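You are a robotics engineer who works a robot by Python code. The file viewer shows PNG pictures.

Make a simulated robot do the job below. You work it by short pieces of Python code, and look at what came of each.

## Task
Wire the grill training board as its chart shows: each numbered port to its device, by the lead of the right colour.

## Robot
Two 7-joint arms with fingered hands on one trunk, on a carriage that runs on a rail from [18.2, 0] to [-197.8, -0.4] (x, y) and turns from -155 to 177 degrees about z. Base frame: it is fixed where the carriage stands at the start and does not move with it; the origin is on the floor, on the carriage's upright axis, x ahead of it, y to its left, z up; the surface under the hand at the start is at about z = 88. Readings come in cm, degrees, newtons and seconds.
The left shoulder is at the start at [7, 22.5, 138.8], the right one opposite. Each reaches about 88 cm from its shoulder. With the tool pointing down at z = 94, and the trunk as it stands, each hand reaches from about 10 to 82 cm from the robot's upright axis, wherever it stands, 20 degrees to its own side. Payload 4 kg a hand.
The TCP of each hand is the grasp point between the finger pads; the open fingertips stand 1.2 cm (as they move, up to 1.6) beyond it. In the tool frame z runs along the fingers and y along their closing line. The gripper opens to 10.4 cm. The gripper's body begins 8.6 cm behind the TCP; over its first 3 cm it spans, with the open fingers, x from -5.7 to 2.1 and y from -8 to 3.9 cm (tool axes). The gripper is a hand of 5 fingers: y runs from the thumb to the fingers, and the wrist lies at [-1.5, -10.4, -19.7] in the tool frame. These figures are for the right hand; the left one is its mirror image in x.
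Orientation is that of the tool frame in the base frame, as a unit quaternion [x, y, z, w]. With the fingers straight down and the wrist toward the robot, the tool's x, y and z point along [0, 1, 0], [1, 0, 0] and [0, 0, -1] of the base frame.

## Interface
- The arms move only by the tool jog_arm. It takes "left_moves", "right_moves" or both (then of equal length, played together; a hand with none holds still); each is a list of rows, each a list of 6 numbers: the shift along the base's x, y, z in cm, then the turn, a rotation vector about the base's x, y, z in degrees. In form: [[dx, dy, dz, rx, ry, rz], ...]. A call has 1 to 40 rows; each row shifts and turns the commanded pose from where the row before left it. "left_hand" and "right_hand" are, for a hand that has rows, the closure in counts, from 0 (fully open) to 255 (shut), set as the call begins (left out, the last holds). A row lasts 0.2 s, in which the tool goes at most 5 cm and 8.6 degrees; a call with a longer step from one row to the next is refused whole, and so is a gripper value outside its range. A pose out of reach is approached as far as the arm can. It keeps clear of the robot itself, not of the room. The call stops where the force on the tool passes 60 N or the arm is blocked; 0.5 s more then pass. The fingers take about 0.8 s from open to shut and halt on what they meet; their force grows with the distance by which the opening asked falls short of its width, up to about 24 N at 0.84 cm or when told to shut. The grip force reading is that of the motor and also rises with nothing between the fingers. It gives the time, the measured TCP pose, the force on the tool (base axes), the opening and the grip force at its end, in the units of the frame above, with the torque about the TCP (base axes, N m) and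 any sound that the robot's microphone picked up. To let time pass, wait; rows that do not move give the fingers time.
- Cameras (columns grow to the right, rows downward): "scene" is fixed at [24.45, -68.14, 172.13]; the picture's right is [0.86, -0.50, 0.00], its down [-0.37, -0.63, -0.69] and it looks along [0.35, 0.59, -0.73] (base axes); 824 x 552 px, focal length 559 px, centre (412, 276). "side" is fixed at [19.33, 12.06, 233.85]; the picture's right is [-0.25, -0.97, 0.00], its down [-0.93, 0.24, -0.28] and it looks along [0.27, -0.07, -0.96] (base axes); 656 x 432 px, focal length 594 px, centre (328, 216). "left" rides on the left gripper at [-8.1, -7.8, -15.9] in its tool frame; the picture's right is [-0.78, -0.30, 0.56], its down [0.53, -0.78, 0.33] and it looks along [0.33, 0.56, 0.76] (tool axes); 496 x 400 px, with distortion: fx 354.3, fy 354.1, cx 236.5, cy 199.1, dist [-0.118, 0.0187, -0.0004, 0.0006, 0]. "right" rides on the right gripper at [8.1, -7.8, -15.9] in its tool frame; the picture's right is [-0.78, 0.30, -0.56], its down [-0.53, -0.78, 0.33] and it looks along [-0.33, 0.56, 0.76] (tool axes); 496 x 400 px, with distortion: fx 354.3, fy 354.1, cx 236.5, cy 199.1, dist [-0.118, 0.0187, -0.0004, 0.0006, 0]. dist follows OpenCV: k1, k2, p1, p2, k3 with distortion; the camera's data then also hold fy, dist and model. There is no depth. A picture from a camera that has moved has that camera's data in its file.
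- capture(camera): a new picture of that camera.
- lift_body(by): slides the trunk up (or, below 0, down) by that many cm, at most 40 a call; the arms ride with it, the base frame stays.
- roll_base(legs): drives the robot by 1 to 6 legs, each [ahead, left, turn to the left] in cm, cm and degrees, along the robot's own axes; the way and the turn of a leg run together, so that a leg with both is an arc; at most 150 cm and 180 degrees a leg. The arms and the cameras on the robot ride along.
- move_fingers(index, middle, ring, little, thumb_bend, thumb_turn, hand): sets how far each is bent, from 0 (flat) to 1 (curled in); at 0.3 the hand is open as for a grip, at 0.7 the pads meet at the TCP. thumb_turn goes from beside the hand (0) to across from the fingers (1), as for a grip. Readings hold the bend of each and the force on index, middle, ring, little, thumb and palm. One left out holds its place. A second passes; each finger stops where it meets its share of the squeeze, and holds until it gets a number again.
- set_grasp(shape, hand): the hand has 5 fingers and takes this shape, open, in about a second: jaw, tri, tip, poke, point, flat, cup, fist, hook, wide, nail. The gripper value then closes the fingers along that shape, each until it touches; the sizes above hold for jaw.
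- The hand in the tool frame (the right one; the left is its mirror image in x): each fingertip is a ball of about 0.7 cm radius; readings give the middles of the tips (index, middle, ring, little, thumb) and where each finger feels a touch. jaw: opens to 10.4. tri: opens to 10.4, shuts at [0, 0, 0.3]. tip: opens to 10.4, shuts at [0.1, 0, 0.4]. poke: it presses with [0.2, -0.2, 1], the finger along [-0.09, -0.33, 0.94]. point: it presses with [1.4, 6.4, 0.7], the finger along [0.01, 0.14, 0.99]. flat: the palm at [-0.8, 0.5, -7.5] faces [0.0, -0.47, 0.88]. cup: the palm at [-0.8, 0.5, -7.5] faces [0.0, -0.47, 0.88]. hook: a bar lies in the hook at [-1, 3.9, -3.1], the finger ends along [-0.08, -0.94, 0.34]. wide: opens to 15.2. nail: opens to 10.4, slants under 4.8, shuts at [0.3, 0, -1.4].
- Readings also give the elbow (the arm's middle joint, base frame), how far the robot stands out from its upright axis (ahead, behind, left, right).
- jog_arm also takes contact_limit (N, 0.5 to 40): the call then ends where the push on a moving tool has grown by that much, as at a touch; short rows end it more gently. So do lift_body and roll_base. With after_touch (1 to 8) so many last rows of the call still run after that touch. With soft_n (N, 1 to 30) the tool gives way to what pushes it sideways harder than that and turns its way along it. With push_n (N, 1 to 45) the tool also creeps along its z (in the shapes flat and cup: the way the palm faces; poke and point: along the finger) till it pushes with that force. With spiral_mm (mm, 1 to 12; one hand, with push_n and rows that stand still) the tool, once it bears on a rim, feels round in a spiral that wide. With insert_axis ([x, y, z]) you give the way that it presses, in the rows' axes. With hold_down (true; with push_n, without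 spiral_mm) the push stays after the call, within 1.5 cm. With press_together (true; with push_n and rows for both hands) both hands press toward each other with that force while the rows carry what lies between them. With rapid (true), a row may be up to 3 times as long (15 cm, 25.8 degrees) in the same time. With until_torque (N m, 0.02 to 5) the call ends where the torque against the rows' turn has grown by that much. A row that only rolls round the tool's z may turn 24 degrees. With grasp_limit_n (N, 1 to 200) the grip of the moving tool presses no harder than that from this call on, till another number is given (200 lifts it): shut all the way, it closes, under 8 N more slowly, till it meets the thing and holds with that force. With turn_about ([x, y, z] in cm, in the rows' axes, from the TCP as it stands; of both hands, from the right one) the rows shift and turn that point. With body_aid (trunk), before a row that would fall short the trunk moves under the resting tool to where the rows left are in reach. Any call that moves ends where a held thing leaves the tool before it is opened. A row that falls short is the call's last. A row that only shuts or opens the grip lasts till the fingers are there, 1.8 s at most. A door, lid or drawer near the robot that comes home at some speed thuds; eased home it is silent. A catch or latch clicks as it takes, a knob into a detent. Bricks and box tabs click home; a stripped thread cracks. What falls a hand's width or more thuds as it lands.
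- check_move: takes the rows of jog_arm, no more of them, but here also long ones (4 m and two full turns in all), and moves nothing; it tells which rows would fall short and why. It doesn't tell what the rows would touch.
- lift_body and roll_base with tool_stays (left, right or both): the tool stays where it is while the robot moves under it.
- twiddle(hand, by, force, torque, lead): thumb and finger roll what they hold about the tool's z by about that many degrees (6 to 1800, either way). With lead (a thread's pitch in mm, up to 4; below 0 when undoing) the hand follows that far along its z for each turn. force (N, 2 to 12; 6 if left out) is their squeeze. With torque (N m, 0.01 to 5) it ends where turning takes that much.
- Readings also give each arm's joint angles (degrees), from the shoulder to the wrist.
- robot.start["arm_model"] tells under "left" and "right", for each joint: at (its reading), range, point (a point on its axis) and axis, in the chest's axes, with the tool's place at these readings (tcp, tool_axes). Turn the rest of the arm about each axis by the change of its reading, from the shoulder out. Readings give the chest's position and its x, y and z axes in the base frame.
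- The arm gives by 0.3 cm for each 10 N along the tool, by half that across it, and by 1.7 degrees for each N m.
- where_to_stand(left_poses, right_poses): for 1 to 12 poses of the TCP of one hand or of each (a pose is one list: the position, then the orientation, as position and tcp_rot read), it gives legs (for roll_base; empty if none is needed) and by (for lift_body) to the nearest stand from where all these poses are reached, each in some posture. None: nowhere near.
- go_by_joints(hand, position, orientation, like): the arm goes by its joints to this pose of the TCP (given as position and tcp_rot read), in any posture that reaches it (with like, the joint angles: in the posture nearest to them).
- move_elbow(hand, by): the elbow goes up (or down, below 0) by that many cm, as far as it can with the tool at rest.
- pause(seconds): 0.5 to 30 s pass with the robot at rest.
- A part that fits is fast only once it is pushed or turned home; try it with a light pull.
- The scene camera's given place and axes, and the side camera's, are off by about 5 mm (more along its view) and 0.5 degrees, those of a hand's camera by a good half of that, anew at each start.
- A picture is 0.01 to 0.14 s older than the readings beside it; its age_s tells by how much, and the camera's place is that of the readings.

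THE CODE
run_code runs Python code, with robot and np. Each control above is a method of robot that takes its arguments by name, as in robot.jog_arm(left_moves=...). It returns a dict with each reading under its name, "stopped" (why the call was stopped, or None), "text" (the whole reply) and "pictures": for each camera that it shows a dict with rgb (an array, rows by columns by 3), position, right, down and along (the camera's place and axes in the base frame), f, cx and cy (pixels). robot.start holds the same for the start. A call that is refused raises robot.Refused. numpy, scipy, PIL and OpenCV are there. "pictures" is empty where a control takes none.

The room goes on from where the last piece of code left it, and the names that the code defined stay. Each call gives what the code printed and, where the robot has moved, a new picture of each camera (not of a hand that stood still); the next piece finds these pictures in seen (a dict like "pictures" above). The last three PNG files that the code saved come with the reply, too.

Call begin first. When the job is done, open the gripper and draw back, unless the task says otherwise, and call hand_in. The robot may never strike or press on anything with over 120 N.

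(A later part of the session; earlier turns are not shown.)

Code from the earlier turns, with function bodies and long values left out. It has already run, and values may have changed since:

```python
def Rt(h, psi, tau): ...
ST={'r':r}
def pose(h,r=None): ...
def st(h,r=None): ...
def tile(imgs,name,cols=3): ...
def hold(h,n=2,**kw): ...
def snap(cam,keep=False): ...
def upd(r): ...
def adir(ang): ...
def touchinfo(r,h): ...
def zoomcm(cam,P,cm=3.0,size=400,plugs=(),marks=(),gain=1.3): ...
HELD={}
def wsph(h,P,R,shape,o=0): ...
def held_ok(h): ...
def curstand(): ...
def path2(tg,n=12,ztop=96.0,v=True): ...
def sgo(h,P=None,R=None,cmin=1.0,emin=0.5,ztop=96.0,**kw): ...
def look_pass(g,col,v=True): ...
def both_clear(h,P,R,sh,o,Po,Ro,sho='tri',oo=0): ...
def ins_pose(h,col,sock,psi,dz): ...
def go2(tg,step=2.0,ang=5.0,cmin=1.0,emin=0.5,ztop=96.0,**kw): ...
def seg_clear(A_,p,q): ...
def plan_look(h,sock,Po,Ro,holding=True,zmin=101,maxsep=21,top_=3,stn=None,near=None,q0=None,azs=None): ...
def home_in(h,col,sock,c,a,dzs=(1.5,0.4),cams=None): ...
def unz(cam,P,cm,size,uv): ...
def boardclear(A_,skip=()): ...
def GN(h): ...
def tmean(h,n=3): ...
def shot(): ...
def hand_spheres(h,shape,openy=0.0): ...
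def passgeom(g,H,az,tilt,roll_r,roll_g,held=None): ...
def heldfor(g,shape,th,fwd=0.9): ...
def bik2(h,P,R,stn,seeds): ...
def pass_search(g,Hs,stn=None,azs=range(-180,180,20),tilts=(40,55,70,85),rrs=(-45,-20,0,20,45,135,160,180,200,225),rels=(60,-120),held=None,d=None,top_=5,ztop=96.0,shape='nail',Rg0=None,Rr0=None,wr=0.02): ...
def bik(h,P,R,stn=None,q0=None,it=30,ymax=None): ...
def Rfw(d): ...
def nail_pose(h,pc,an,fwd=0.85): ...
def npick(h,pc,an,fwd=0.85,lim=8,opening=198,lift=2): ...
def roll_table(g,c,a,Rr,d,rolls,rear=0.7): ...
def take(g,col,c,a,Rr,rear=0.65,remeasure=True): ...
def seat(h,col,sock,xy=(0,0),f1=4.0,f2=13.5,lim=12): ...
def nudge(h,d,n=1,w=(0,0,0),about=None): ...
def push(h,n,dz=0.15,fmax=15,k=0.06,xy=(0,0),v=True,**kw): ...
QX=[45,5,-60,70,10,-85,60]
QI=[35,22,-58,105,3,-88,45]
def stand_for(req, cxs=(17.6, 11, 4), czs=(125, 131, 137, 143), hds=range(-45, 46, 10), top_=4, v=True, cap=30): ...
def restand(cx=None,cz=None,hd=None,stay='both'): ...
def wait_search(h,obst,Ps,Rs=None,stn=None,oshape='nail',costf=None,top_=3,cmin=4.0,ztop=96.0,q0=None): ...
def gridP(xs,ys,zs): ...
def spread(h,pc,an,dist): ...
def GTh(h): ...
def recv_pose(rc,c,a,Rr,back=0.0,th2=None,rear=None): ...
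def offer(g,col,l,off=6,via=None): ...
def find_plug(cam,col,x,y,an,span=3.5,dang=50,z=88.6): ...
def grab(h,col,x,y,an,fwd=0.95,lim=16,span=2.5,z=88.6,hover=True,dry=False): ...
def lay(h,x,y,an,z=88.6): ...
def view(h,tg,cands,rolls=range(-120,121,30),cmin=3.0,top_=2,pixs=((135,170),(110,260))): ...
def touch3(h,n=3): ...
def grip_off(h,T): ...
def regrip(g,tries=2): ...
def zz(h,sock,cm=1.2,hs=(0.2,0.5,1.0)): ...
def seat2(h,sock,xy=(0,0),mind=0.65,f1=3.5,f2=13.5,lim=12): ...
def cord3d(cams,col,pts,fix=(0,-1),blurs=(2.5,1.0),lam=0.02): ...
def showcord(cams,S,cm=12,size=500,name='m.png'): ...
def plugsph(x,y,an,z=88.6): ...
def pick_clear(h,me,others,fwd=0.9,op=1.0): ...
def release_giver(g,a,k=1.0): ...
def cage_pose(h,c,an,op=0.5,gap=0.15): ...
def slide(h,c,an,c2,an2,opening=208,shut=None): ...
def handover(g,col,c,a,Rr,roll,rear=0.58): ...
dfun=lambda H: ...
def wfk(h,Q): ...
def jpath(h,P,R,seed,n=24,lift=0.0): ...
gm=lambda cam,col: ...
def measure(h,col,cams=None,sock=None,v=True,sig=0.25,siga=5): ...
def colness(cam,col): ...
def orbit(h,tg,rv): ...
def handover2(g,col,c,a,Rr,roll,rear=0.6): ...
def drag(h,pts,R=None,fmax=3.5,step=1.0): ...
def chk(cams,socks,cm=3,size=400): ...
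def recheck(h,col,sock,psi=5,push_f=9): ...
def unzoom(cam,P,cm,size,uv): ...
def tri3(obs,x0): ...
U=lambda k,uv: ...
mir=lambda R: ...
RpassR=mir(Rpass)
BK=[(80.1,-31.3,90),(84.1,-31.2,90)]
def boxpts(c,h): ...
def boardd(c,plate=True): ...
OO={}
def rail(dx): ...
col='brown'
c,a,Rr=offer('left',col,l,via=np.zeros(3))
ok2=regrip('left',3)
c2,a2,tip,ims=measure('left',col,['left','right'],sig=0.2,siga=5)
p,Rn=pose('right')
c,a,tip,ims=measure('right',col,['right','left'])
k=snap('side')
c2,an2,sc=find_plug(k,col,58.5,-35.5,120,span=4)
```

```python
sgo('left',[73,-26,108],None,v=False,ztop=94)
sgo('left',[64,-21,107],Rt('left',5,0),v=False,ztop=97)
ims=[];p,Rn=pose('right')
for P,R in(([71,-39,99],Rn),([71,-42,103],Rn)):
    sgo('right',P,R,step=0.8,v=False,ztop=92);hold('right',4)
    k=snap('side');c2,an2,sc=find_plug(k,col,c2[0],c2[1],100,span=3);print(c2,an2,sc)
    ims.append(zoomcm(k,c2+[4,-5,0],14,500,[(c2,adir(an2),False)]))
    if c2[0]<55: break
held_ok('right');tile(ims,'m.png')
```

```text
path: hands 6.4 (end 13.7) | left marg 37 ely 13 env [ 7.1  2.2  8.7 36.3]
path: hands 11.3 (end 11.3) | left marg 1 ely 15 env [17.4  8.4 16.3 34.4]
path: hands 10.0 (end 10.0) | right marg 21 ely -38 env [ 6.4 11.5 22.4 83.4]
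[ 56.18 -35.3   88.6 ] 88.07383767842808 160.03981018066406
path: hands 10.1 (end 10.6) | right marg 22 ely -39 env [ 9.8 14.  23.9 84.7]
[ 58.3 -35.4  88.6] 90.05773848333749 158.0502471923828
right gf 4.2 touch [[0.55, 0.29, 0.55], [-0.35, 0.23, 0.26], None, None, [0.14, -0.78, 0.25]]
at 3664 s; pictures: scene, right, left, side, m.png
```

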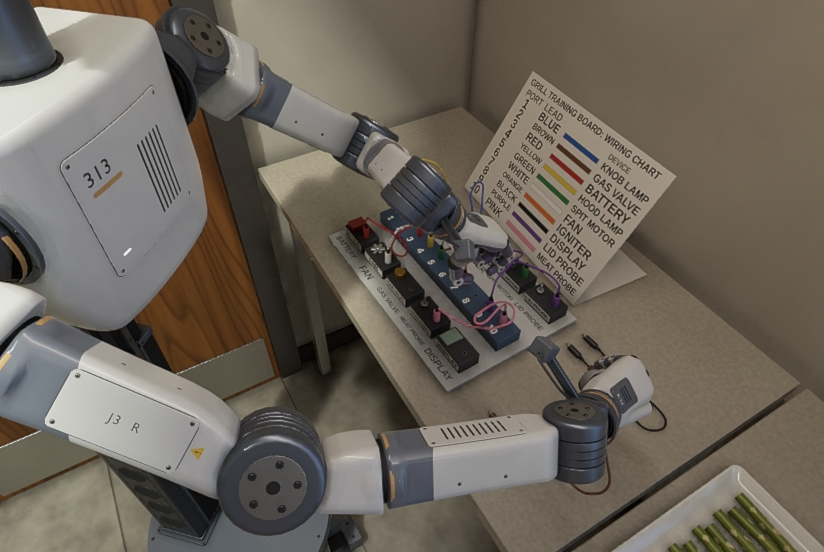

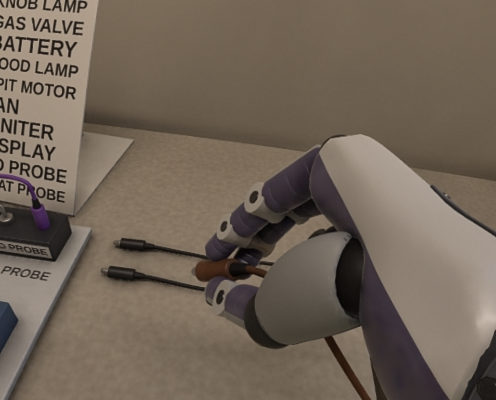

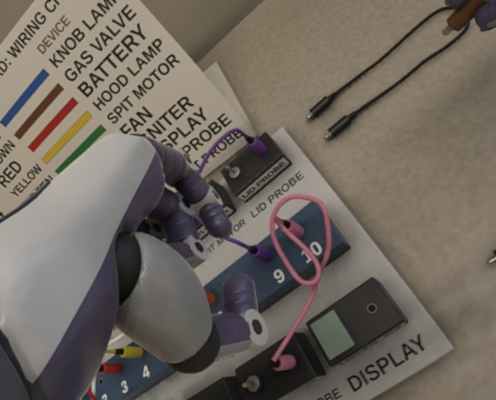

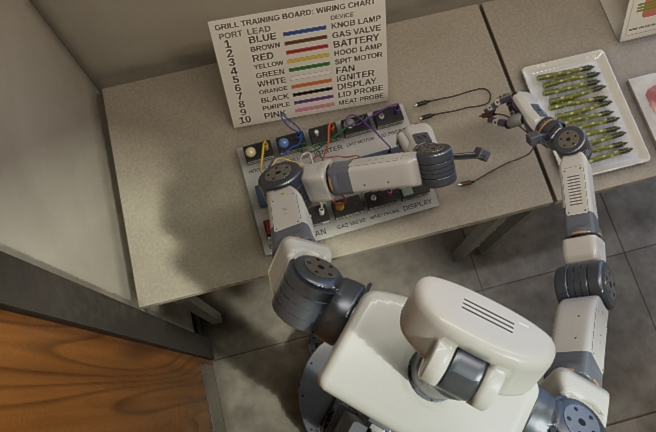

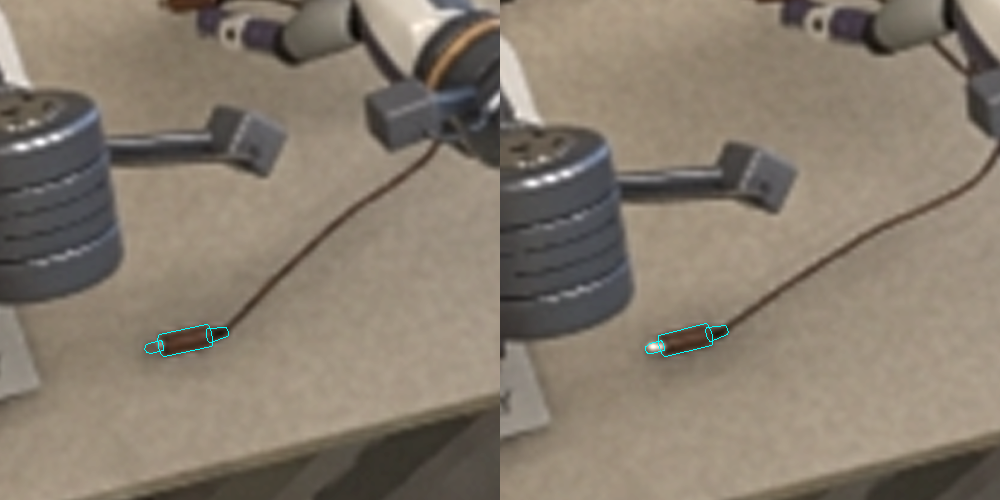

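```python
ims=[];st('left')
for P,R in(([71.5,-45,106],RpassR),([72,-48,108],RpassR)):
    sgo('right',P,R,step=0.8,v=False,ztop=92);hold('right',8)
    k=snap('side');c2,an2,sc=find_plug(k,col,c2[0]+1,c2[1],100,span=3.5);print(c2,an2,sc)
    ims.append(zoomcm(k,c2+[4,-5,0],14,500,[(c2,adir(an2),False)]))
    if c2[0]<55: break
held_ok('right');tile(ims,'m.png')
```

```text
left p [ 64.05 -20.89 107.05] z [-0. -0. -1.] y [ 1.   -0.09 -0.  ] F [0.1, -0.4, -0.2] w 2.26 gf 0.1 q [38.1, 33.2, -47.5, 119.0, 14.1, -115.0, 83.3] elb [60.15, 10.47, 114.96] stop: None
path: hands 9.5 (end 9.5) | right marg 25 ely -41 env [13.7 18.5 27.3 86.5]
[ 61.57 -35.56  88.6 ] 89.42732704315834 158.0968475341797
path: hands 9.6 (end 12.4) | right marg 29 ely -44 env [16.6 22.6 30.1 89.5]
[ 63.2  -35.62  88.6 ] 90.11146472183485 154.5809783935547
right gf 4.8 touch [[0.56, 0.32, 0.56], [-0.39, 0.14, 0.24], None, None, [0.1, -0.72, 0.25]]
at 3681 s; pictures: scene, right, side, m.png
```

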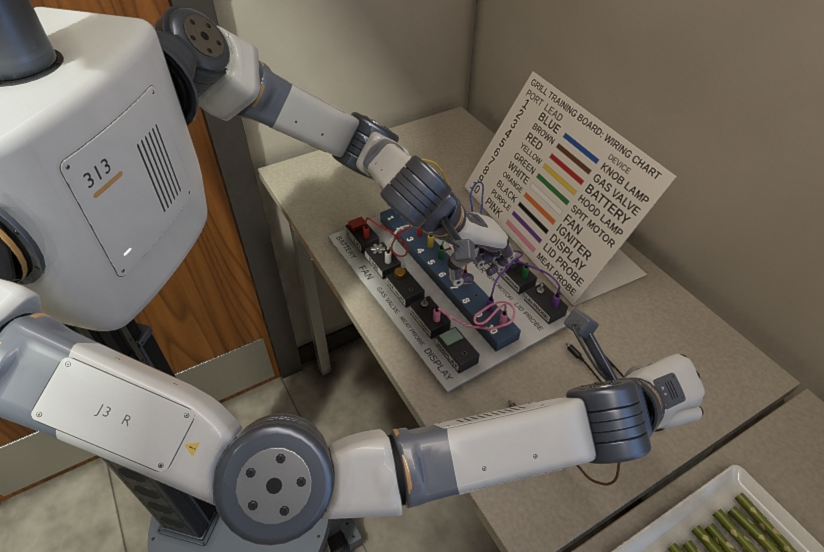

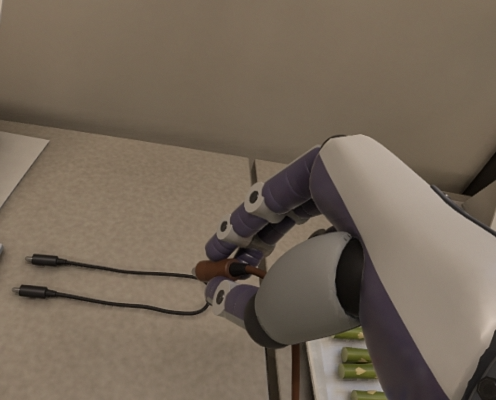

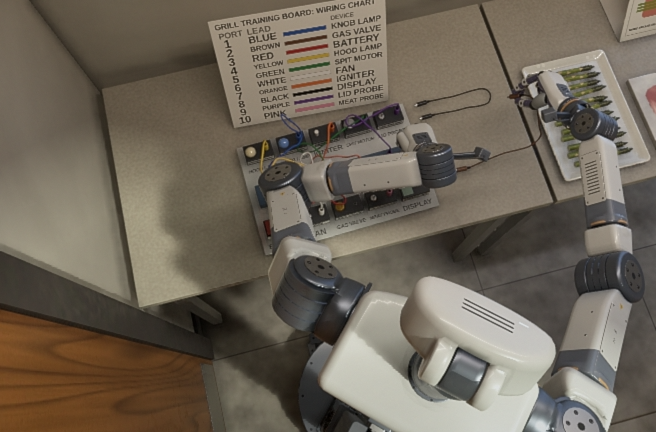

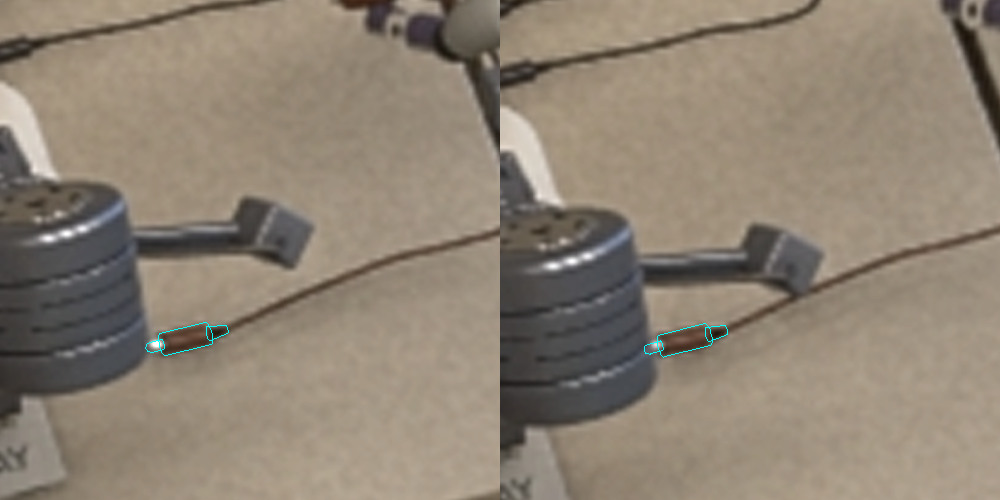

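```python
print(pick_clear('left',(c2[0],c2[1],an2),[BK[0]]))
P,R=nail_pose('left',c2,an2,0.84)
for cx in(14,11,8,5):
    stn=(cx,137.4,-44);o=bik('left',[P,P+[0,1,6.5],P+[2,0,12]],[R]*3,stn,QX);print(cx,o['marg'].round(),o['el'].round(),bik('right',[pose('right')[0],np.array([68,-48,114.])],[RpassR]*2,stn)['marg'].round())
_=path2({'left':(P+[1.5,3,12],R)},ztop=98)
```

```text
([np.float64(11.7)], [('plate', 3.85), ('disp', 4.68)])
14 [28. 18. 13.] [[ 52.  -1. 111.]
 [ 53.  -0. 111.]
 [ 55.  -1. 114.]] [28. 40.]
11 [31. 21. 16.] [[ 50.  -1. 111.]
 [ 52.  -0. 112.]
 [ 53.  -1. 114.]] [17. 34.]
8 [32. 24. 20.] [[ 48.  -2. 112.]
 [ 49.  -0. 113.]
 [ 51.  -1. 115.]] [ 3. 26.]
5 [32. 28. 24.] [[ 45.  -2. 113.]
 [ 47.  -0. 114.]
 [ 49.  -2. 116.]] [1. 5.]
path: hands 5.5 (end 5.5) | left marg -0 ely 11 env [12.   5.  24.6 38.2]
at 3681 s; pictures: none, as the robot has not moved
```

```python
go2({'left':([65,-27,103],Rt('left',5,0)),'right':([72,-49,109],RpassR)},ztop=98)
go2({'left':(P+[0.5,2,10],R)},ztop=96)
c3,an3=grab('left',col,c2[0],c2[1],an2,fwd=0.84,dry=True);hold('left',10)
c4,an4=grab('left',col,c3[0],c3[1],an3,fwd=0.84,hover=False,dry=True);st('left')
```

```text
path: hands 8.3 (end 8.3) | left marg -0 ely 11 env [15.7  5.9 25.  38.2] | right marg 28 ely -44 env [18.8 23.2 32.4 89.5]
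left p [ 65.01 -26.99 102.83] z [-0. -0. -1.] y [ 1.   -0.08 -0.  ] F [-0.5, 0.3, 0.2] w 2.26 gf 0.1 q [41.1, 25.6, -52.6, 104.1, 10.2, -107.8, 84.1] elb [59.25, 5.84, 114.26] stop: None
right p [ 71.89 -49.16 108.97] z [ 0.34  0.37 -0.86] y [ 0.93 -0.27  0.25] F [-0.9, -0.2, -0.3] w 0.25 gf 3.9 q [66.6, 4.8, -57.5, 37.8, 88.7, -39.7, -12.9] elb [25.4, -43.97, 124.37] stop: None
path: hands 7.7 (end 8.3) | left marg 7 ely 6 env [10.   5.6 24.7 43. ]
left p [ 63.77 -32.53  97.43] z [-0.    0.01 -1.  ] y [1. 0. 0.] F [0.2, -1.1, 0.0] w 2.26 gf 0.0 q [41.6, 14.8, -55.8, 87.2, 4.1, -102.8, 89.3] elb [55.79, 0.48, 112.69] stop: None
path: hands 8.2 (end 10.0) | left marg 12 ely 0 env [ 6.5  5.8 24.1 48.5]
plug [ 64.52 -35.6   88.6 ] 88.7 229 [('plate', 3.96), ('disp', 4.95)]
NOT PICKED
plug [ 64.44 -35.73  88.6 ] 88.0 228 [('plate', 4.09), ('disp', 5.08)]
NOT PICKED
left p [ 63.31 -33.45  93.73] z [ 0.   -0.01 -1.  ] y [1. 0. 0.] F [-0.7, 0.9, 0.8] w 2.26 gf 0.0 q [40.4, 13.2, -58.1, 82.1, 2.9, -97.7, 92.1] elb [54.92, 0.1, 112.09] stop: None
at 3692 s; pictures: scene, right, left, side, m.png
```

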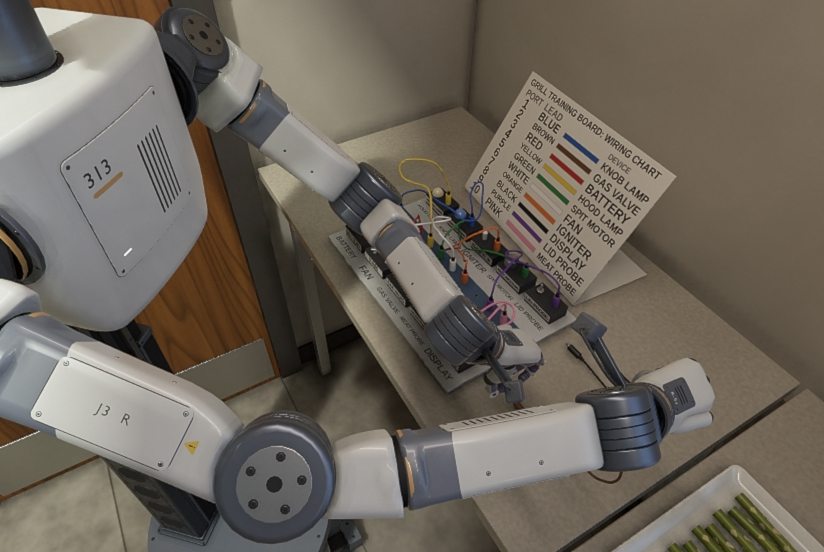

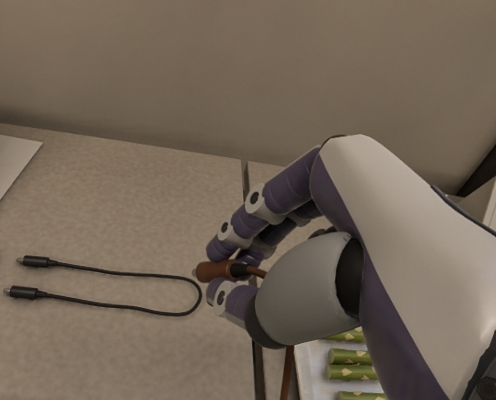

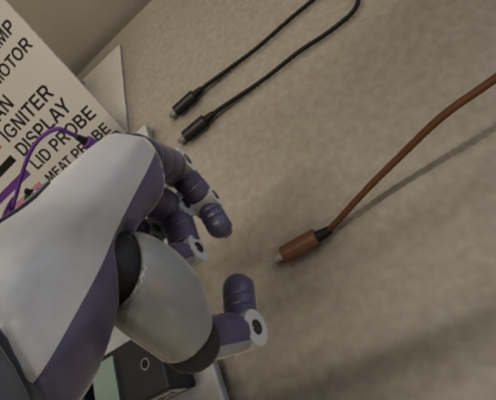

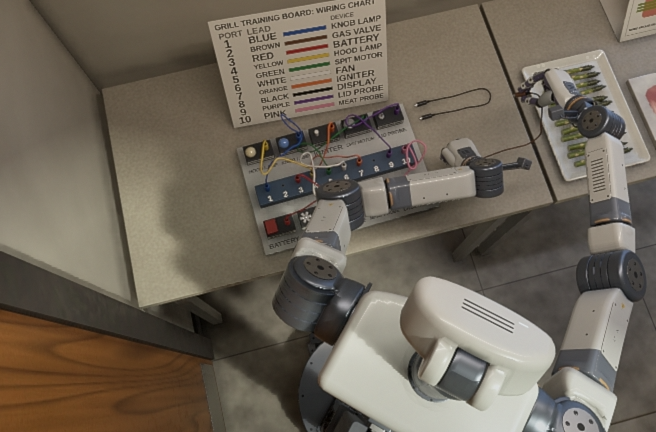

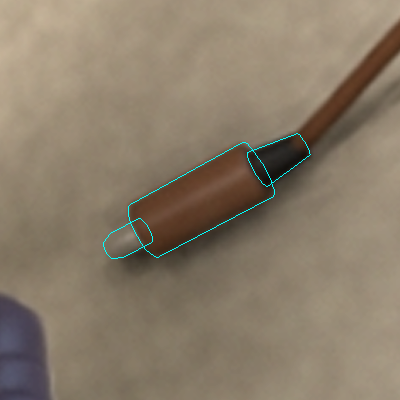

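```python
c3,an3=grab('left',col,c4[0],c4[1],an4,fwd=0.84,dry=True);hold('left',10)
c4,an4=grab('left',col,c3[0],c3[1],an3,fwd=0.84,hover=False,dry=True)
if np.linalg.norm(c3-c4)<0.13:
    c2,an2=grab('left',col,c4[0],c4[1],an4,fwd=0.83,hover=False)
    r=hold('left',6);print(touchinfo(r,'left'));p,R=pose('left')
    tile([zoomcm(snap('left'),p+R@HELD['left'][0],3,400,[(p+R@np.array([-1.2,-0.35,-1.27]),R@HELD['left'][1],False)])],'k.png')
```

```text
path: hands 9.8 (end 9.8) | left marg 18 ely 0 env [ 6.4  5.7 23.1 48.8]
plug [ 64.52 -35.75  88.6 ] 88.4 236 [('plate', 4.08), ('disp', 5.1)]
NOT PICKED
plug [ 64.53 -35.72  88.6 ] 88.1 233 [('plate', 4.08), ('disp', 5.09)]
NOT PICKED
plug [ 64.53 -35.73  88.6 ] 88.0 231 [('plate', 4.1), ('disp', 5.11)]
low [ 0.05 -0.    0.4 ] {'left_mean force': [-0.18, 0.42, -0.15], 'left_finger forces': [0.0, 0.0, 0.0, 0.0, 0.0, 0.0]}
down [ 0.01 -0.02  0.05] {'left_mean force': [0.31, -0.05, 1.63], 'left_finger forces': [3.3, 0.1, 0.0, 0.1, 0.1, 0.0], 'left_touch': [[-0.63, 1.45, -0.75], None, None, None, None]}
shut [-0.06  0.12  0.04] 0.65 4.9 {'left_mean force': [0.55, 0.34, 3.25], 'left_finger forces': [8.3, 0.0, 0.0, 0.2, 6.4, 0.0], 'left_touch': [[-0.52, 0.47, -1.16], None, None, None, [-0.29, -0.84, -1.46]]}
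lifted 0.36 16.4 {'left_mean force': [-0.05, 0.05, -0.04], 'left_finger forces': [17.2, 0.1, 0.1, 0.0, 16.8, 0.0], 'left_touch': [[-0.31, 0.31, -1.2], None, None, None, [-0.31, -0.91, -1.4]]} (array([-1.21, -0.18, -1.33]), array([1., 0., 0.]))
{'left_mean force': [0.02, -0.1, 0.04], 'left_finger forces': [17.2, 0.0, 0.1, 0.1, 16.9, 0.0], 'left_touch': [[-0.33, 0.23, -1.17], None, None, None, [-0.3, -0.91, -1.4]]}
at 3707 s; pictures: scene, left, side, m.png, k.png
```

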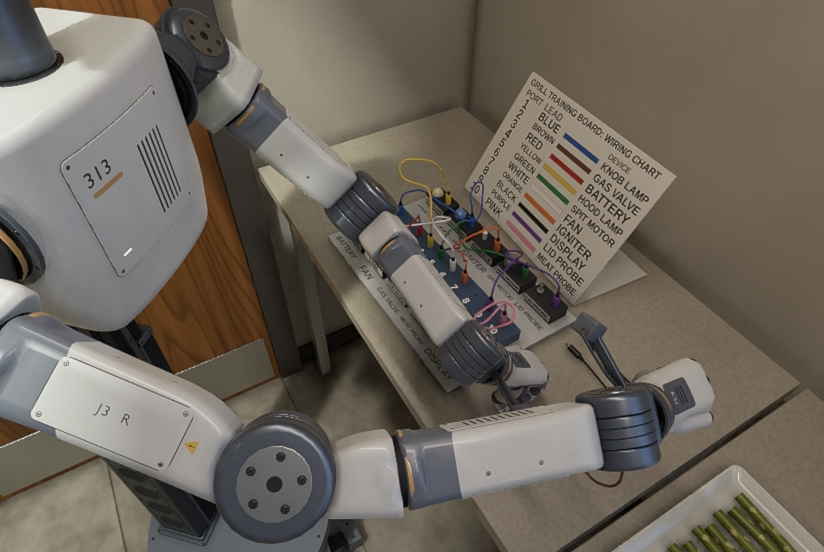

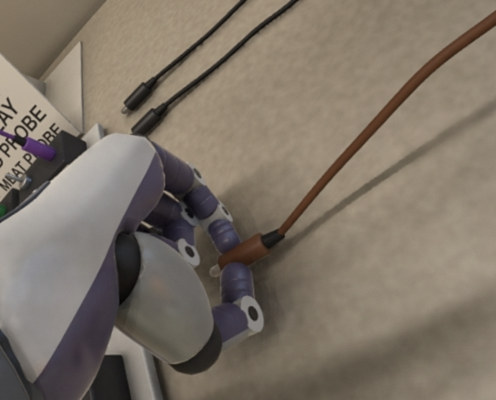

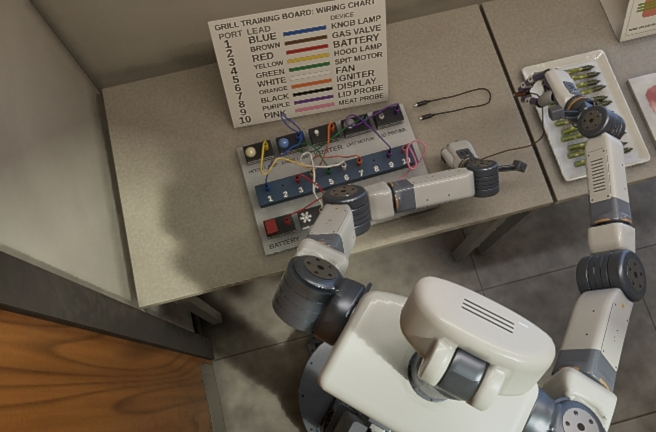

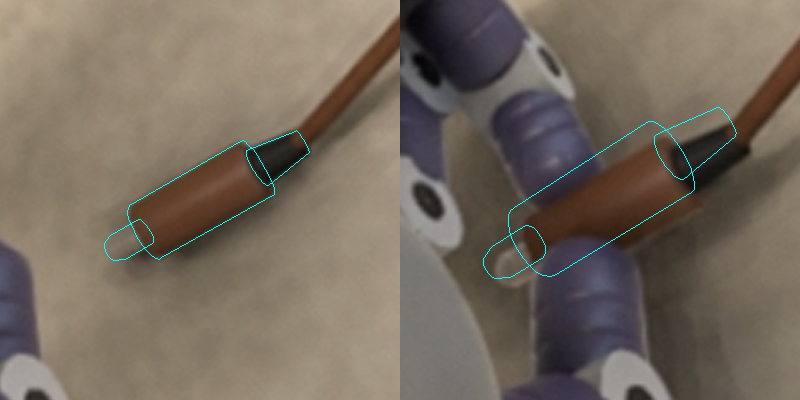

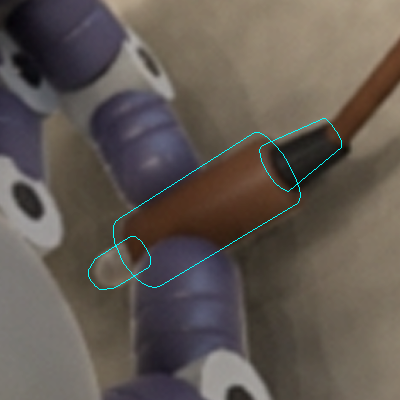

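```python
HELD['left']=(np.array([-1.2,-0.38,-1.27]),np.array([1.,0,0]))
go2({'left':([67,-36,98],Rt('left',6,0)),'right':([72,-49,114],None)},step=1.2,ztop=93)
go2({'left':([69,-33,109],Rt('left',12,0)),'right':([68,-45,119],None)},step=1.5,ztop=93)
held_ok('right');held_ok('left')
for sock in('gas','p2'):
    for psi in(-10,0,10,20,30,40):
        P,R=ins_pose('right',col,sock,psi,-0.9);print(sock,psi,[boardclear(wsph('right',P,R,'tri',o),skip=[sock,'strip' if sock=='p2' else '']) for o in(0.3,1.0)])
for psi in(5,20):
    P,R=ins_pose('right',col,'gas',psi,0);P4,R4=ins_pose('right',col,'p2',psi,0)
    stand_for([('right',P,R),('right',P+[0,0,8],R)],cxs=(8,4,0,-4,-8),czs=(137,140,143),hds=range(-20,36,5),cap=40)
    stand_for([('right',P4,R4),('right',P4+[0,0,8],R4)],cxs=(14,11,8,4,0),czs=(137,140,143),hds=range(-10,36,5),cap=40)
```

```text
path: hands 7.8 (end 7.8) | left marg 21 ely -1 env [ 1.3  4.1 21.1 49.9] | right marg 28 ely -44 env [19.6 27.1 33.7 89.6]
left p [ 67.03 -35.93  97.91] z [ 0. -0. -1.] y [ 0.99 -0.1   0.  ] F [0.0, 0.0, -0.6] w 0.36 gf 16.1 q [46.0, 13.3, -55.2, 78.9, 6.3, -94.5, 82.6] elb [56.58, -1.53, 114.55] stop: None
right p [ 72.1  -48.93 113.75] z [ 0.35  0.37 -0.86] y [ 0.93 -0.27  0.25] F [0.2, -0.5, 0.3] w 0.33 gf 3.8 q [70.1, 7.0, -58.3, 43.4, 85.4, -42.7, -4.7] elb [24.55, -45.22, 126.51] stop: None
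path: hands 3.1 (end 3.1) | left marg 13 ely 1 env [10.6 10.7 23.7 47.5] | right marg 30 ely -45 env [24.4 29.8 35.1 90.6]
left p [ 69.06 -33.02 109.14] z [-0.   -0.01 -1.  ] y [ 0.98 -0.21  0.  ] F [0.4, -0.2, 0.2] w 0.35 gf 15.7 q [51.6, 20.7, -49.4, 93.4, 14.8, -103.8, 72.0] elb [60.56, 1.01, 117.92] stop: None
right p [ 67.96 -44.81 119.19] z [ 0.35  0.37 -0.86] y [ 0.93 -0.27  0.25] F [0.3, 0.7, -0.5] w 0.33 gf 4.7 q [71.1, 17.9, -63.6, 69.1, 75.9, -44.7, 19.3] elb [19.56, -49.15, 126.96] stop: None
right gf 4.1 touch [[0.54, 0.37, 0.51], [-0.47, 0.17, 0.34], None, None, [0.09, -0.81, 0.18]]
left gf 16.5 touch [[-0.28, 0.31, -1.15], None, None, None, [-0.35, -0.89, -1.37]]
gas -10 [[('gas_f', 1.82), ('meat', 2.11)], [('meat', 1.98), ('gas_f', 2.0)]]
gas 0 [[('gas_f', 1.65), ('meat', 2.29)], [('gas_f', 2.02), ('meat', 2.24)]]
gas 10 [[('gas_f', 1.29), ('meat', 2.48)], [('gas_f', 1.6), ('meat', 2.54)]]
gas 20 [[('gas_f', 0.88), ('meat', 2.63)], [('gas_f', 1.12), ('meat', 2.49)]]
gas 30 [[('gas_f', 0.47), ('meat', 2.47)], [('gas_f', 0.61), ('meat', 2.24)]]
gas 40 [[('gas_f', 0.12), ('meat', 2.32)], [('gas_f', 0.11), ('meat', 2.03)]]
p2 -10 [[('p3_p', 1.85), ('p1_p', 2.01)], [('p3_p', 2.05), ('p1_p', 2.26)]]
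p2 0 [[('p3_p', 2.13), ('p1_p', 2.14)], [('p3_p', 2.44), ('p1_p', 2.51)]]
p2 10 [[('p1_p', 1.75), ('p3_p', 2.41)], [('p1_p', 2.09), ('p3_p', 2.64)]]
p2 20 [[('p1_p', 1.31), ('p3_p', 2.46)], [('p1_p', 1.58), ('p3_p', 2.53)]]
p2 30 [[('p1_p', 0.81), ('p3_p', 2.23)], [('p1_p', 1.03), ('p3_p', 2.19)]]
p2 40 [[('p1_p', 0.35), ('p3_p', 2.02)], [('p1_p', 0.45), ('p3_p', 1.84)]]
[ -8. 143.  10.] [42. 39.]
[ -8. 143.  35.] [48. 39.]
[ -8. 143.  15.] [49. 38.]
[ -8. 143.  30.] [47. 37.]
[  0. 140.  25.] [40. 35.]
[  0. 137.  20.] [34. 34.]
[  0. 143.  25.] [38. 34.]
[  0. 140.  30.] [38. 33.]
[  0. 143.   0.] [40. 42.]
[  0. 143.   5.] [47. 41.]
[ -4. 140.   5.] [44. 41.]
[ -8. 137.   5.] [42. 41.]
[  0. 143.  25.] [43. 42.]
[  0. 143.  30.] [50. 40.]
[  0. 143.  35.] [50. 39.]
[  4. 143.  20.] [39. 38.]
at 3714 s; pictures: scene, right, left, side
```

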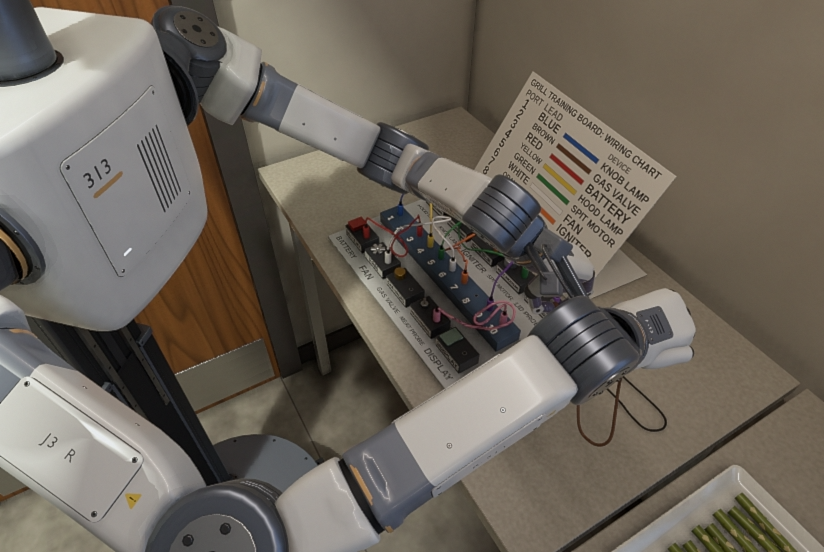

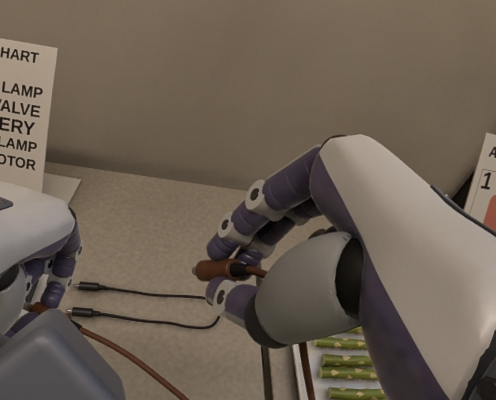

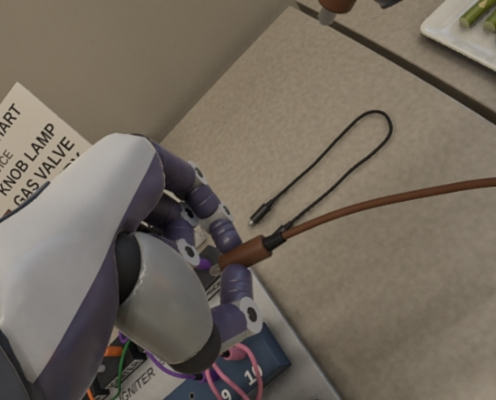

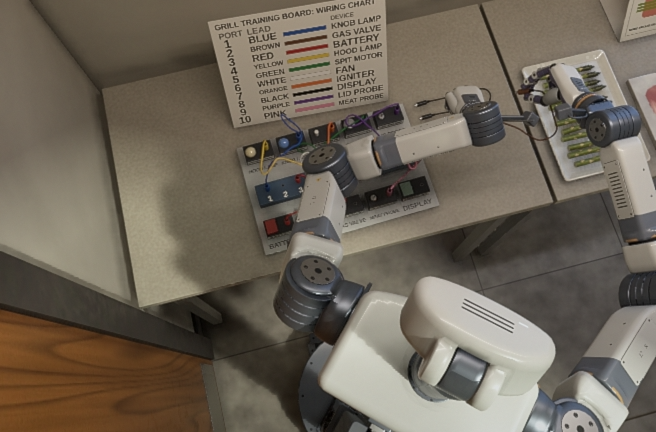

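```python
print('old',OO[(-8,142,25)][4][1],OO[(-8,142,25)][4][3],OO[(-8,142,25)][4][2].round(2))
P,R=ins_pose('right',col,'gas',5,3)
OG={}
for stn in[(-6,142,8),(-6,142,14),(-3,142,10)]:
    o=plan_look('left','gas',P,R,stn=stn,top_=0,azs=range(-205,-119,10),maxsep=20,zmin=98,q0=QI);OG[stn]=o
    print(stn,bik('right',P,R,stn,QI)['marg'])
    for x in o[:8]: print('%.1f'%x[0],x[1].round(1),x[3],'sin %.2f occ %.1f env %.1f clr %.1f'%x[4:8],'cord',(-x[2][:,0]).round(2),x[8].round(),bik('left',x[1],x[2],stn,x[8])['el'][0].round())
```

```text
old [46.42 15.42 99.69] (32, -195, 20, -60) [[-0.21  0.53  0.82]
 [ 0.96  0.25  0.09]
 [-0.16  0.81 -0.57]]
(-6, 142, 8) [40.84]
3.9 [51.6 -0.8 99.4] (28, -185, 12, -30) sin 0.89 occ 3.8 env 5.4 clr 3.6 cord [-0.05 -0.98 -0.2 ] [ 25.   5. -75.  69. -85. -57. 104.] [ 12.  27. 111.]
4.0 [52.5  1.3 98.6] (28, -175, 12, -30) sin 0.85 occ 3.9 env 4.3 clr 4.4 cord [-0.2  -0.98 -0.06] [ 22.   9. -67.  69. -99. -45. 124.] [ 11.  29. 111.]
4.2 [50.5 -2.  98.5] (28, -195, 12, 0) sin 0.93 occ 3.9 env 5.3 clr 3.6 cord [ 0.   -0.78 -0.63] [ 33.  -3. -84.  70. -50. -74.  59.] [ 16.  22. 113.]
4.2 [47.2 -0.2 98.5] (32, -185, 12, 0) sin 0.89 occ 3.8 env 8.4 clr 6.3 cord [-0.11 -0.84 -0.53] [ 28.   8. -82.  84. -55. -66.  63.] [ 13.  28. 112.]
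4.3 [53.4  1.1 99.8] (28, -175, 20, -30) sin 0.78 occ 3.4 env 4.1 clr 3.0 cord [-0.21 -0.98 -0.06] [ 20.  10. -60.  77. -84. -36. 106.] [ 10.  29. 111.]
4.3 [ 47.7  -1.2 100.3] (32, -185, 12, -30) sin 0.89 occ 3.8 env 9.2 clr 6.7 cord [-0.05 -0.98 -0.2 ] [ 22.   8. -77.  77. -84. -60.  99.] [ 10.  28. 111.]
4.3 [52.   0.8 98.6] (28, -185, 28, -60) sin 0.76 occ 2.9 env 4.3 clr 4.5 cord [ 0.13 -0.95  0.28] [ 19.   3. -63.  75. -70. -56. 112.] [ 10.  25. 110.]
4.4 [ 48.4  -4.3 102.5] (32, -185, 12, 0) sin 0.89 occ 3.8 env 9.7 clr 3.0 cord [-0.17 -0.75 -0.64] [ 32.   8. -86.  84. -64. -58.  62.] [ 15.  29. 113.]
(-6, 142, 14) [39.75]
4.0 [52.5  1.3 98.6] (28, -175, 12, -30) sin 0.85 occ 3.9 env 4.3 clr 4.4 cord [-0.2  -0.98 -0.06] [  25.    4.  -72.   63. -101.  -44.  127.] [ 10.  28. 112.]
4.1 [51.6 -0.8 99.4] (28, -185, 12, -30) sin 0.89 occ 3.8 env 5.4 clr 3.6 cord [-0.05 -0.98 -0.2 ] [ 26.  -0. -77.  64. -87. -54. 107.] [ 11.  25. 112.]
4.2 [47.2 -0.2 98.5] (32, -185, 12, 0) sin 0.89 occ 3.8 env 8.4 clr 6.5 cord [-0.11 -0.84 -0.53] [ 29.   3. -84.  80. -55. -62.  63.] [ 11.  27. 112.]
4.3 [53.4  1.1 99.8] (28, -175, 20, -30) sin 0.78 occ 3.4 env 4.1 clr 3.0 cord [-0.21 -0.98 -0.06] [ 22.   4. -63.  71. -87. -32. 108.] [  9.  28. 111.]
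4.3 [ 47.7  -1.2 100.3] (32, -185, 12, -30) sin 0.89 occ 3.8 env 9.2 clr 6.7 cord [-0.05 -0.98 -0.2 ] [ 23.   3. -79.  73. -86. -57. 101.] [  8.  27. 111.]
4.4 [ 48.4  -4.3 102.5] (32, -185, 12, 0) sin 0.89 occ 3.8 env 9.7 clr 3.2 cord [-0.17 -0.75 -0.64] [ 33.   3. -88.  79. -65. -54.  63.] [ 13.  28. 113.]
4.4 [ 48.2  -0.2 100.4] (32, -185, 20, 0) sin 0.83 occ 3.4 env 8.2 clr 3.4 cord [-0.19 -0.83 -0.53] [ 33.   3. -82.  85. -39. -63.  51.] [ 13.  28. 113.]
4.5 [ 48.9  -1.1 102. ] (32, -185, 20, -30) sin 0.83 occ 3.4 env 9.1 clr 4.2 cord [-0.08 -0.98 -0.19] [ 25.   5. -77.  81. -69. -53.  87.] [  9.  28. 111.]
(-3, 142, 10) [37.56]
3.9 [51.6 -0.8 99.4] (28, -185, 12, -30) sin 0.89 occ 3.8 env 5.4 clr 3.6 cord [-0.05 -0.98 -0.2 ] [ 23.   6. -77.  73. -85. -59. 102.] [ 13.  27. 111.]
4.0 [52.5  1.3 98.6] (28, -175, 12, -30) sin 0.85 occ 3.9 env 4.3 clr 4.4 cord [-0.2  -0.98 -0.06] [ 19.  10. -69.  73. -99. -46. 122.] [ 12.  30. 111.]
4.1 [50.5 -2.  98.5] (28, -195, 12, 0) sin 0.93 occ 3.9 env 5.3 clr 3.6 cord [ 0.   -0.78 -0.63] [ 30.  -3. -85.  73. -53. -75.  58.] [ 17.  23. 112.]
4.2 [47.2 -0.2 98.5] (32, -185, 12, 0) sin 0.89 occ 3.8 env 8.4 clr 6.5 cord [-0.11 -0.84 -0.53] [ 26.   8. -84.  87. -57. -67.  62.] [ 13.  29. 111.]
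4.3 [53.4  1.1 99.8] (28, -175, 20, -30) sin 0.78 occ 3.4 env 4.1 clr 3.0 cord [-0.21 -0.98 -0.06] [ 18.  10. -63.  80. -83. -37. 104.] [ 11.  30. 110.]
4.3 [ 47.7  -1.2 100.3] (32, -185, 12, -30) sin 0.89 occ 3.8 env 9.2 clr 6.7 cord [-0.05 -0.98 -0.2 ] [ 19.   9. -79.  80. -85. -62.  98.] [ 11.  28. 110.]
4.3 [52.   0.8 98.6] (28, -185, 28, -60) sin 0.76 occ 2.9 env 4.3 clr 4.5 cord [ 0.13 -0.95  0.28] [ 17.   3. -65.  79. -71. -57. 111.] [ 10.  25. 110.]
4.4 [ 47.4  -4.1 101. ] (32, -195, 12, -30) sin 0.93 occ 3.9 env 9.7 clr 5.0 cord [ 0.08 -0.94 -0.33] [ 22.   0. -84.  75. -78. -73.  84.] [ 12.  23. 110.]
at 3714 s; pictures: none, as the robot has not moved
```

```python
upd(robot.lift_body(by=5));rail(-21)
upd(robot.roll_base(legs=[[0,0,24]]))
held_ok('right');held_ok('left');print(curstand())
upd(robot.move_elbow(hand='left',by=-14));st('left');st('right')
Lk=OG[(-6,142,8)][5]
_=path2({'left':(np.array([48,-4,108.]),Lk[2]),'right':(np.array([57,-17,116.]),pose('right')[1])})
```

```text
right gf 4.3 touch [[0.52, 0.4, 0.48], [-0.36, 0.16, 0.27], None, None, [0.08, -0.75, 0.19]]
left gf 15.7 touch [[-0.3, 0.22, -1.04], None, None, None, [-0.38, -0.94, -1.31]]
(np.float64(-7.04), np.float64(141.99), np.float64(-20.158359852752657))
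  >> left hand out of reach, approached as far as the arm can: row 1
left p [ 56.44  -8.06 114.15] z [-0.01 -0.   -1.  ] y [ 0.98  0.21 -0.01] F [0.1, 0.0, 0.2] w 0.31 gf 16.3 q [35.8, -4.0, -16.5, 93.0, -20.8, -102.3, 40.0] elb [26.26, 8.65, 115.63] stop: None
right p [ 60.39 -19.26 124.17] z [ 0.17  0.48 -0.86] y [0.96 0.13 0.26] F [-0.8, 0.3, -0.1] w 0.33 gf 3.9 q [70.8, 18.0, -63.2, 69.3, 75.6, -44.5, 19.1] elb [18.17, -42.47, 132.16] stop: None
path: hands 2.9 (end 13.7) | left marg 13 ely 28 env [19.5 15.1 38.1 17.5] | right marg 41 ely -43 env [26.7 18.7 38.5 69. ]
at 3722 s; pictures: scene, right, left, side
```

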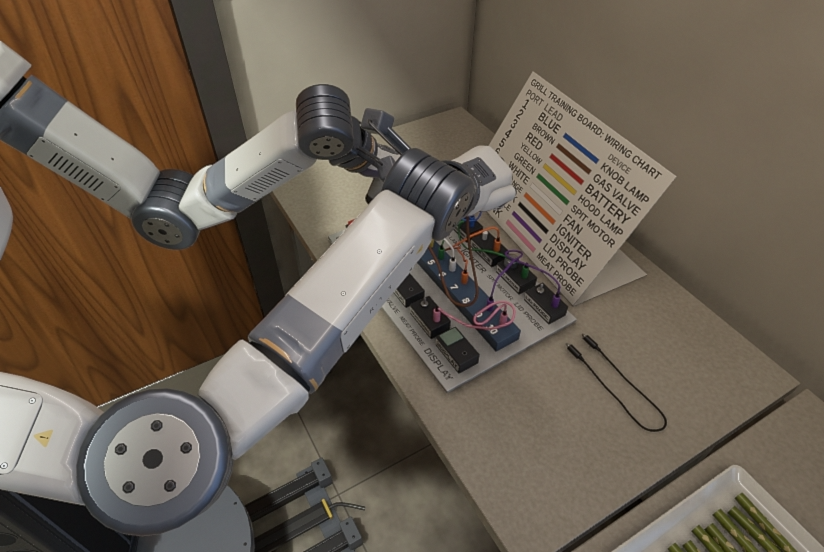

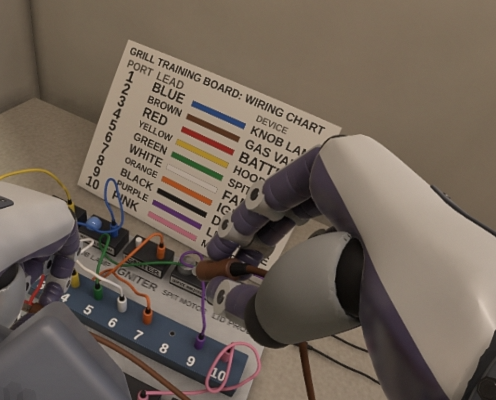

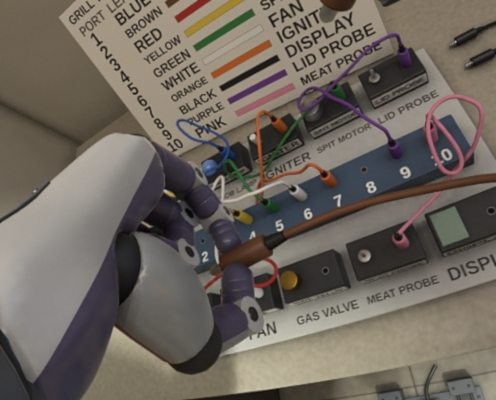

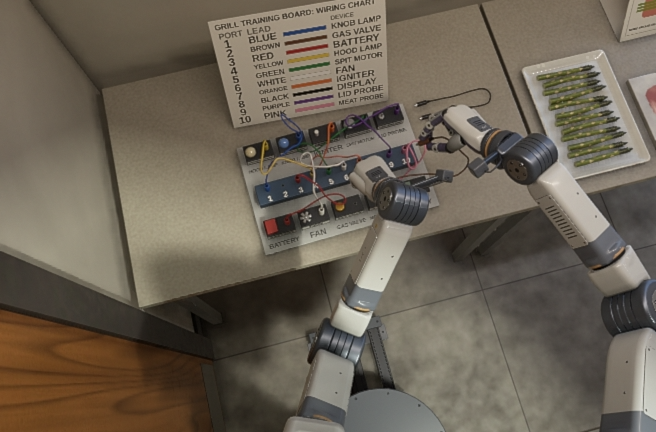

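```python
go2({'left':([48,-4,108],Lk[2]),'right':([57,-17,116],None)},step=1.5,ang=4)
restand(cx=-6,cz=142,hd=-5)
go2({'left':([47,-2,105],Lk[2]),'right':(P+[-2,-5,14],R)},step=1.5,ang=4)
restand(cx=-6,cz=142,hd=8)
go2({'left':(Lk[1]+[0,0,1],Lk[2]),'right':(P+[0,-1,6.5],R)},step=1.5,ang=4)
held_ok('right');held_ok('left')
c,a,tip,ims=measure('right',col,['right','left'],'gas');tile(ims,'m.png')
```

```text
path: hands 2.9 (end 13.7) | left marg 13 ely 28 env [19.5 15.1 38.1 17.5] | right marg 41 ely -43 env [26.7 18.7 38.5 69. ]
left p [ 48.07  -3.96 107.97] z [ 0.88  0.05 -0.48] y [ 0.48 -0.2   0.86] F [-0.3, -0.6, 0.9] w 0.29 gf 15.6 q [10.2, 27.3, -56.9, 105.6, -75.4, -73.1, 82.8] elb [17.92, 29.76, 111.75] stop: None
right p [ 57.12 -16.94 115.95] z [ 0.17  0.48 -0.86] y [0.96 0.13 0.26] F [0.2, 0.0, 0.2] w 0.33 gf 4.0 q [61.7, 20.4, -66.0, 76.8, 66.3, -38.0, 25.0] elb [15.26, -43.04, 127.41] stop: None
stand [ -6.  142.   -4.8] elbows [13.37, 28.38, 110.49] [18.27, -47.43, 127.92]
path: hands 11.7 (end 11.7) | left marg 38 ely 30 env [17.9 13.9 44.5 15.9] | right marg 36 ely -34 env [22.8 14.8 34.8 52.2]
left p [ 47.1   -1.98 104.9 ] z [ 0.88  0.05 -0.48] y [ 0.48 -0.2   0.85] F [-0.7, -0.2, -0.6] w 0.29 gf 15.9 q [13.8, 17.7, -65.1, 95.2, -80.9, -64.1, 87.3] elb [12.15, 29.86, 110.0] stop: None
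right p [ 58.73 -10.74 112.2 ] z [-0.04 -0.19 -0.98] y [ 0.99  0.08 -0.06] F [-1.0, 0.9, -0.8] w 0.25 gf 3.9 q [67.9, 18.0, -73.5, 80.9, 36.3, -79.9, 46.8] elb [28.86, -34.28, 130.29] stop: None
stand [ -6.  142.    7.2] elbows [8.88, 28.02, 109.82] [32.02, -36.52, 130.89]
path: hands 10.0 (end 10.0) | left marg 32 ely 28 env [13.9 11.4 42.1 17.6] | right marg 32 ely -32 env [15.3  7.3 29.4 50.1]
left p [ 47.79  -1.09 101.3 ] z [ 0.88  0.05 -0.48] y [ 0.48 -0.2   0.85] F [-0.5, 0.1, 1.3] w 0.29 gf 16.3 q [18.6, 8.5, -71.8, 80.0, -86.0, -57.6, 96.9] elb [8.78, 27.93, 110.15] stop: None
right p [ 60.62  -6.78 104.56] z [-0.05 -0.18 -0.98] y [ 0.99  0.09 -0.06] F [0.4, 0.5, -0.8] w 0.28 gf 4.0 q [60.5, 26.8, -73.9, 80.5, 31.1, -75.0, 54.1] elb [32.78, -31.61, 127.08] stop: None
right gf 4.6 touch [[0.59, 0.43, 0.44], [-0.53, 0.2, 0.32], None, None, [0.03, -0.7, 0.37]]
left gf 16.7 touch [[-0.14, 0.19, -1.02], None, None, None, [-0.12, -0.88, -1.26]]
meas tip [ 60.18  -6.93 101.53] axis [-0.05 -0.03 -1.  ] ('off', array([-0.31, -1.04,  9.53])) [[11.7, 4.6, 1.4], [6.9, 7.1, -0.0]] nref [3, 0] tool [ 0.12 -0.28  0.82] [0.15 0.01 0.99] pinch [-0.04 -0.11  0.31] gf 4.0
at 3741 s; pictures: scene, right, left, side, m.png
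```

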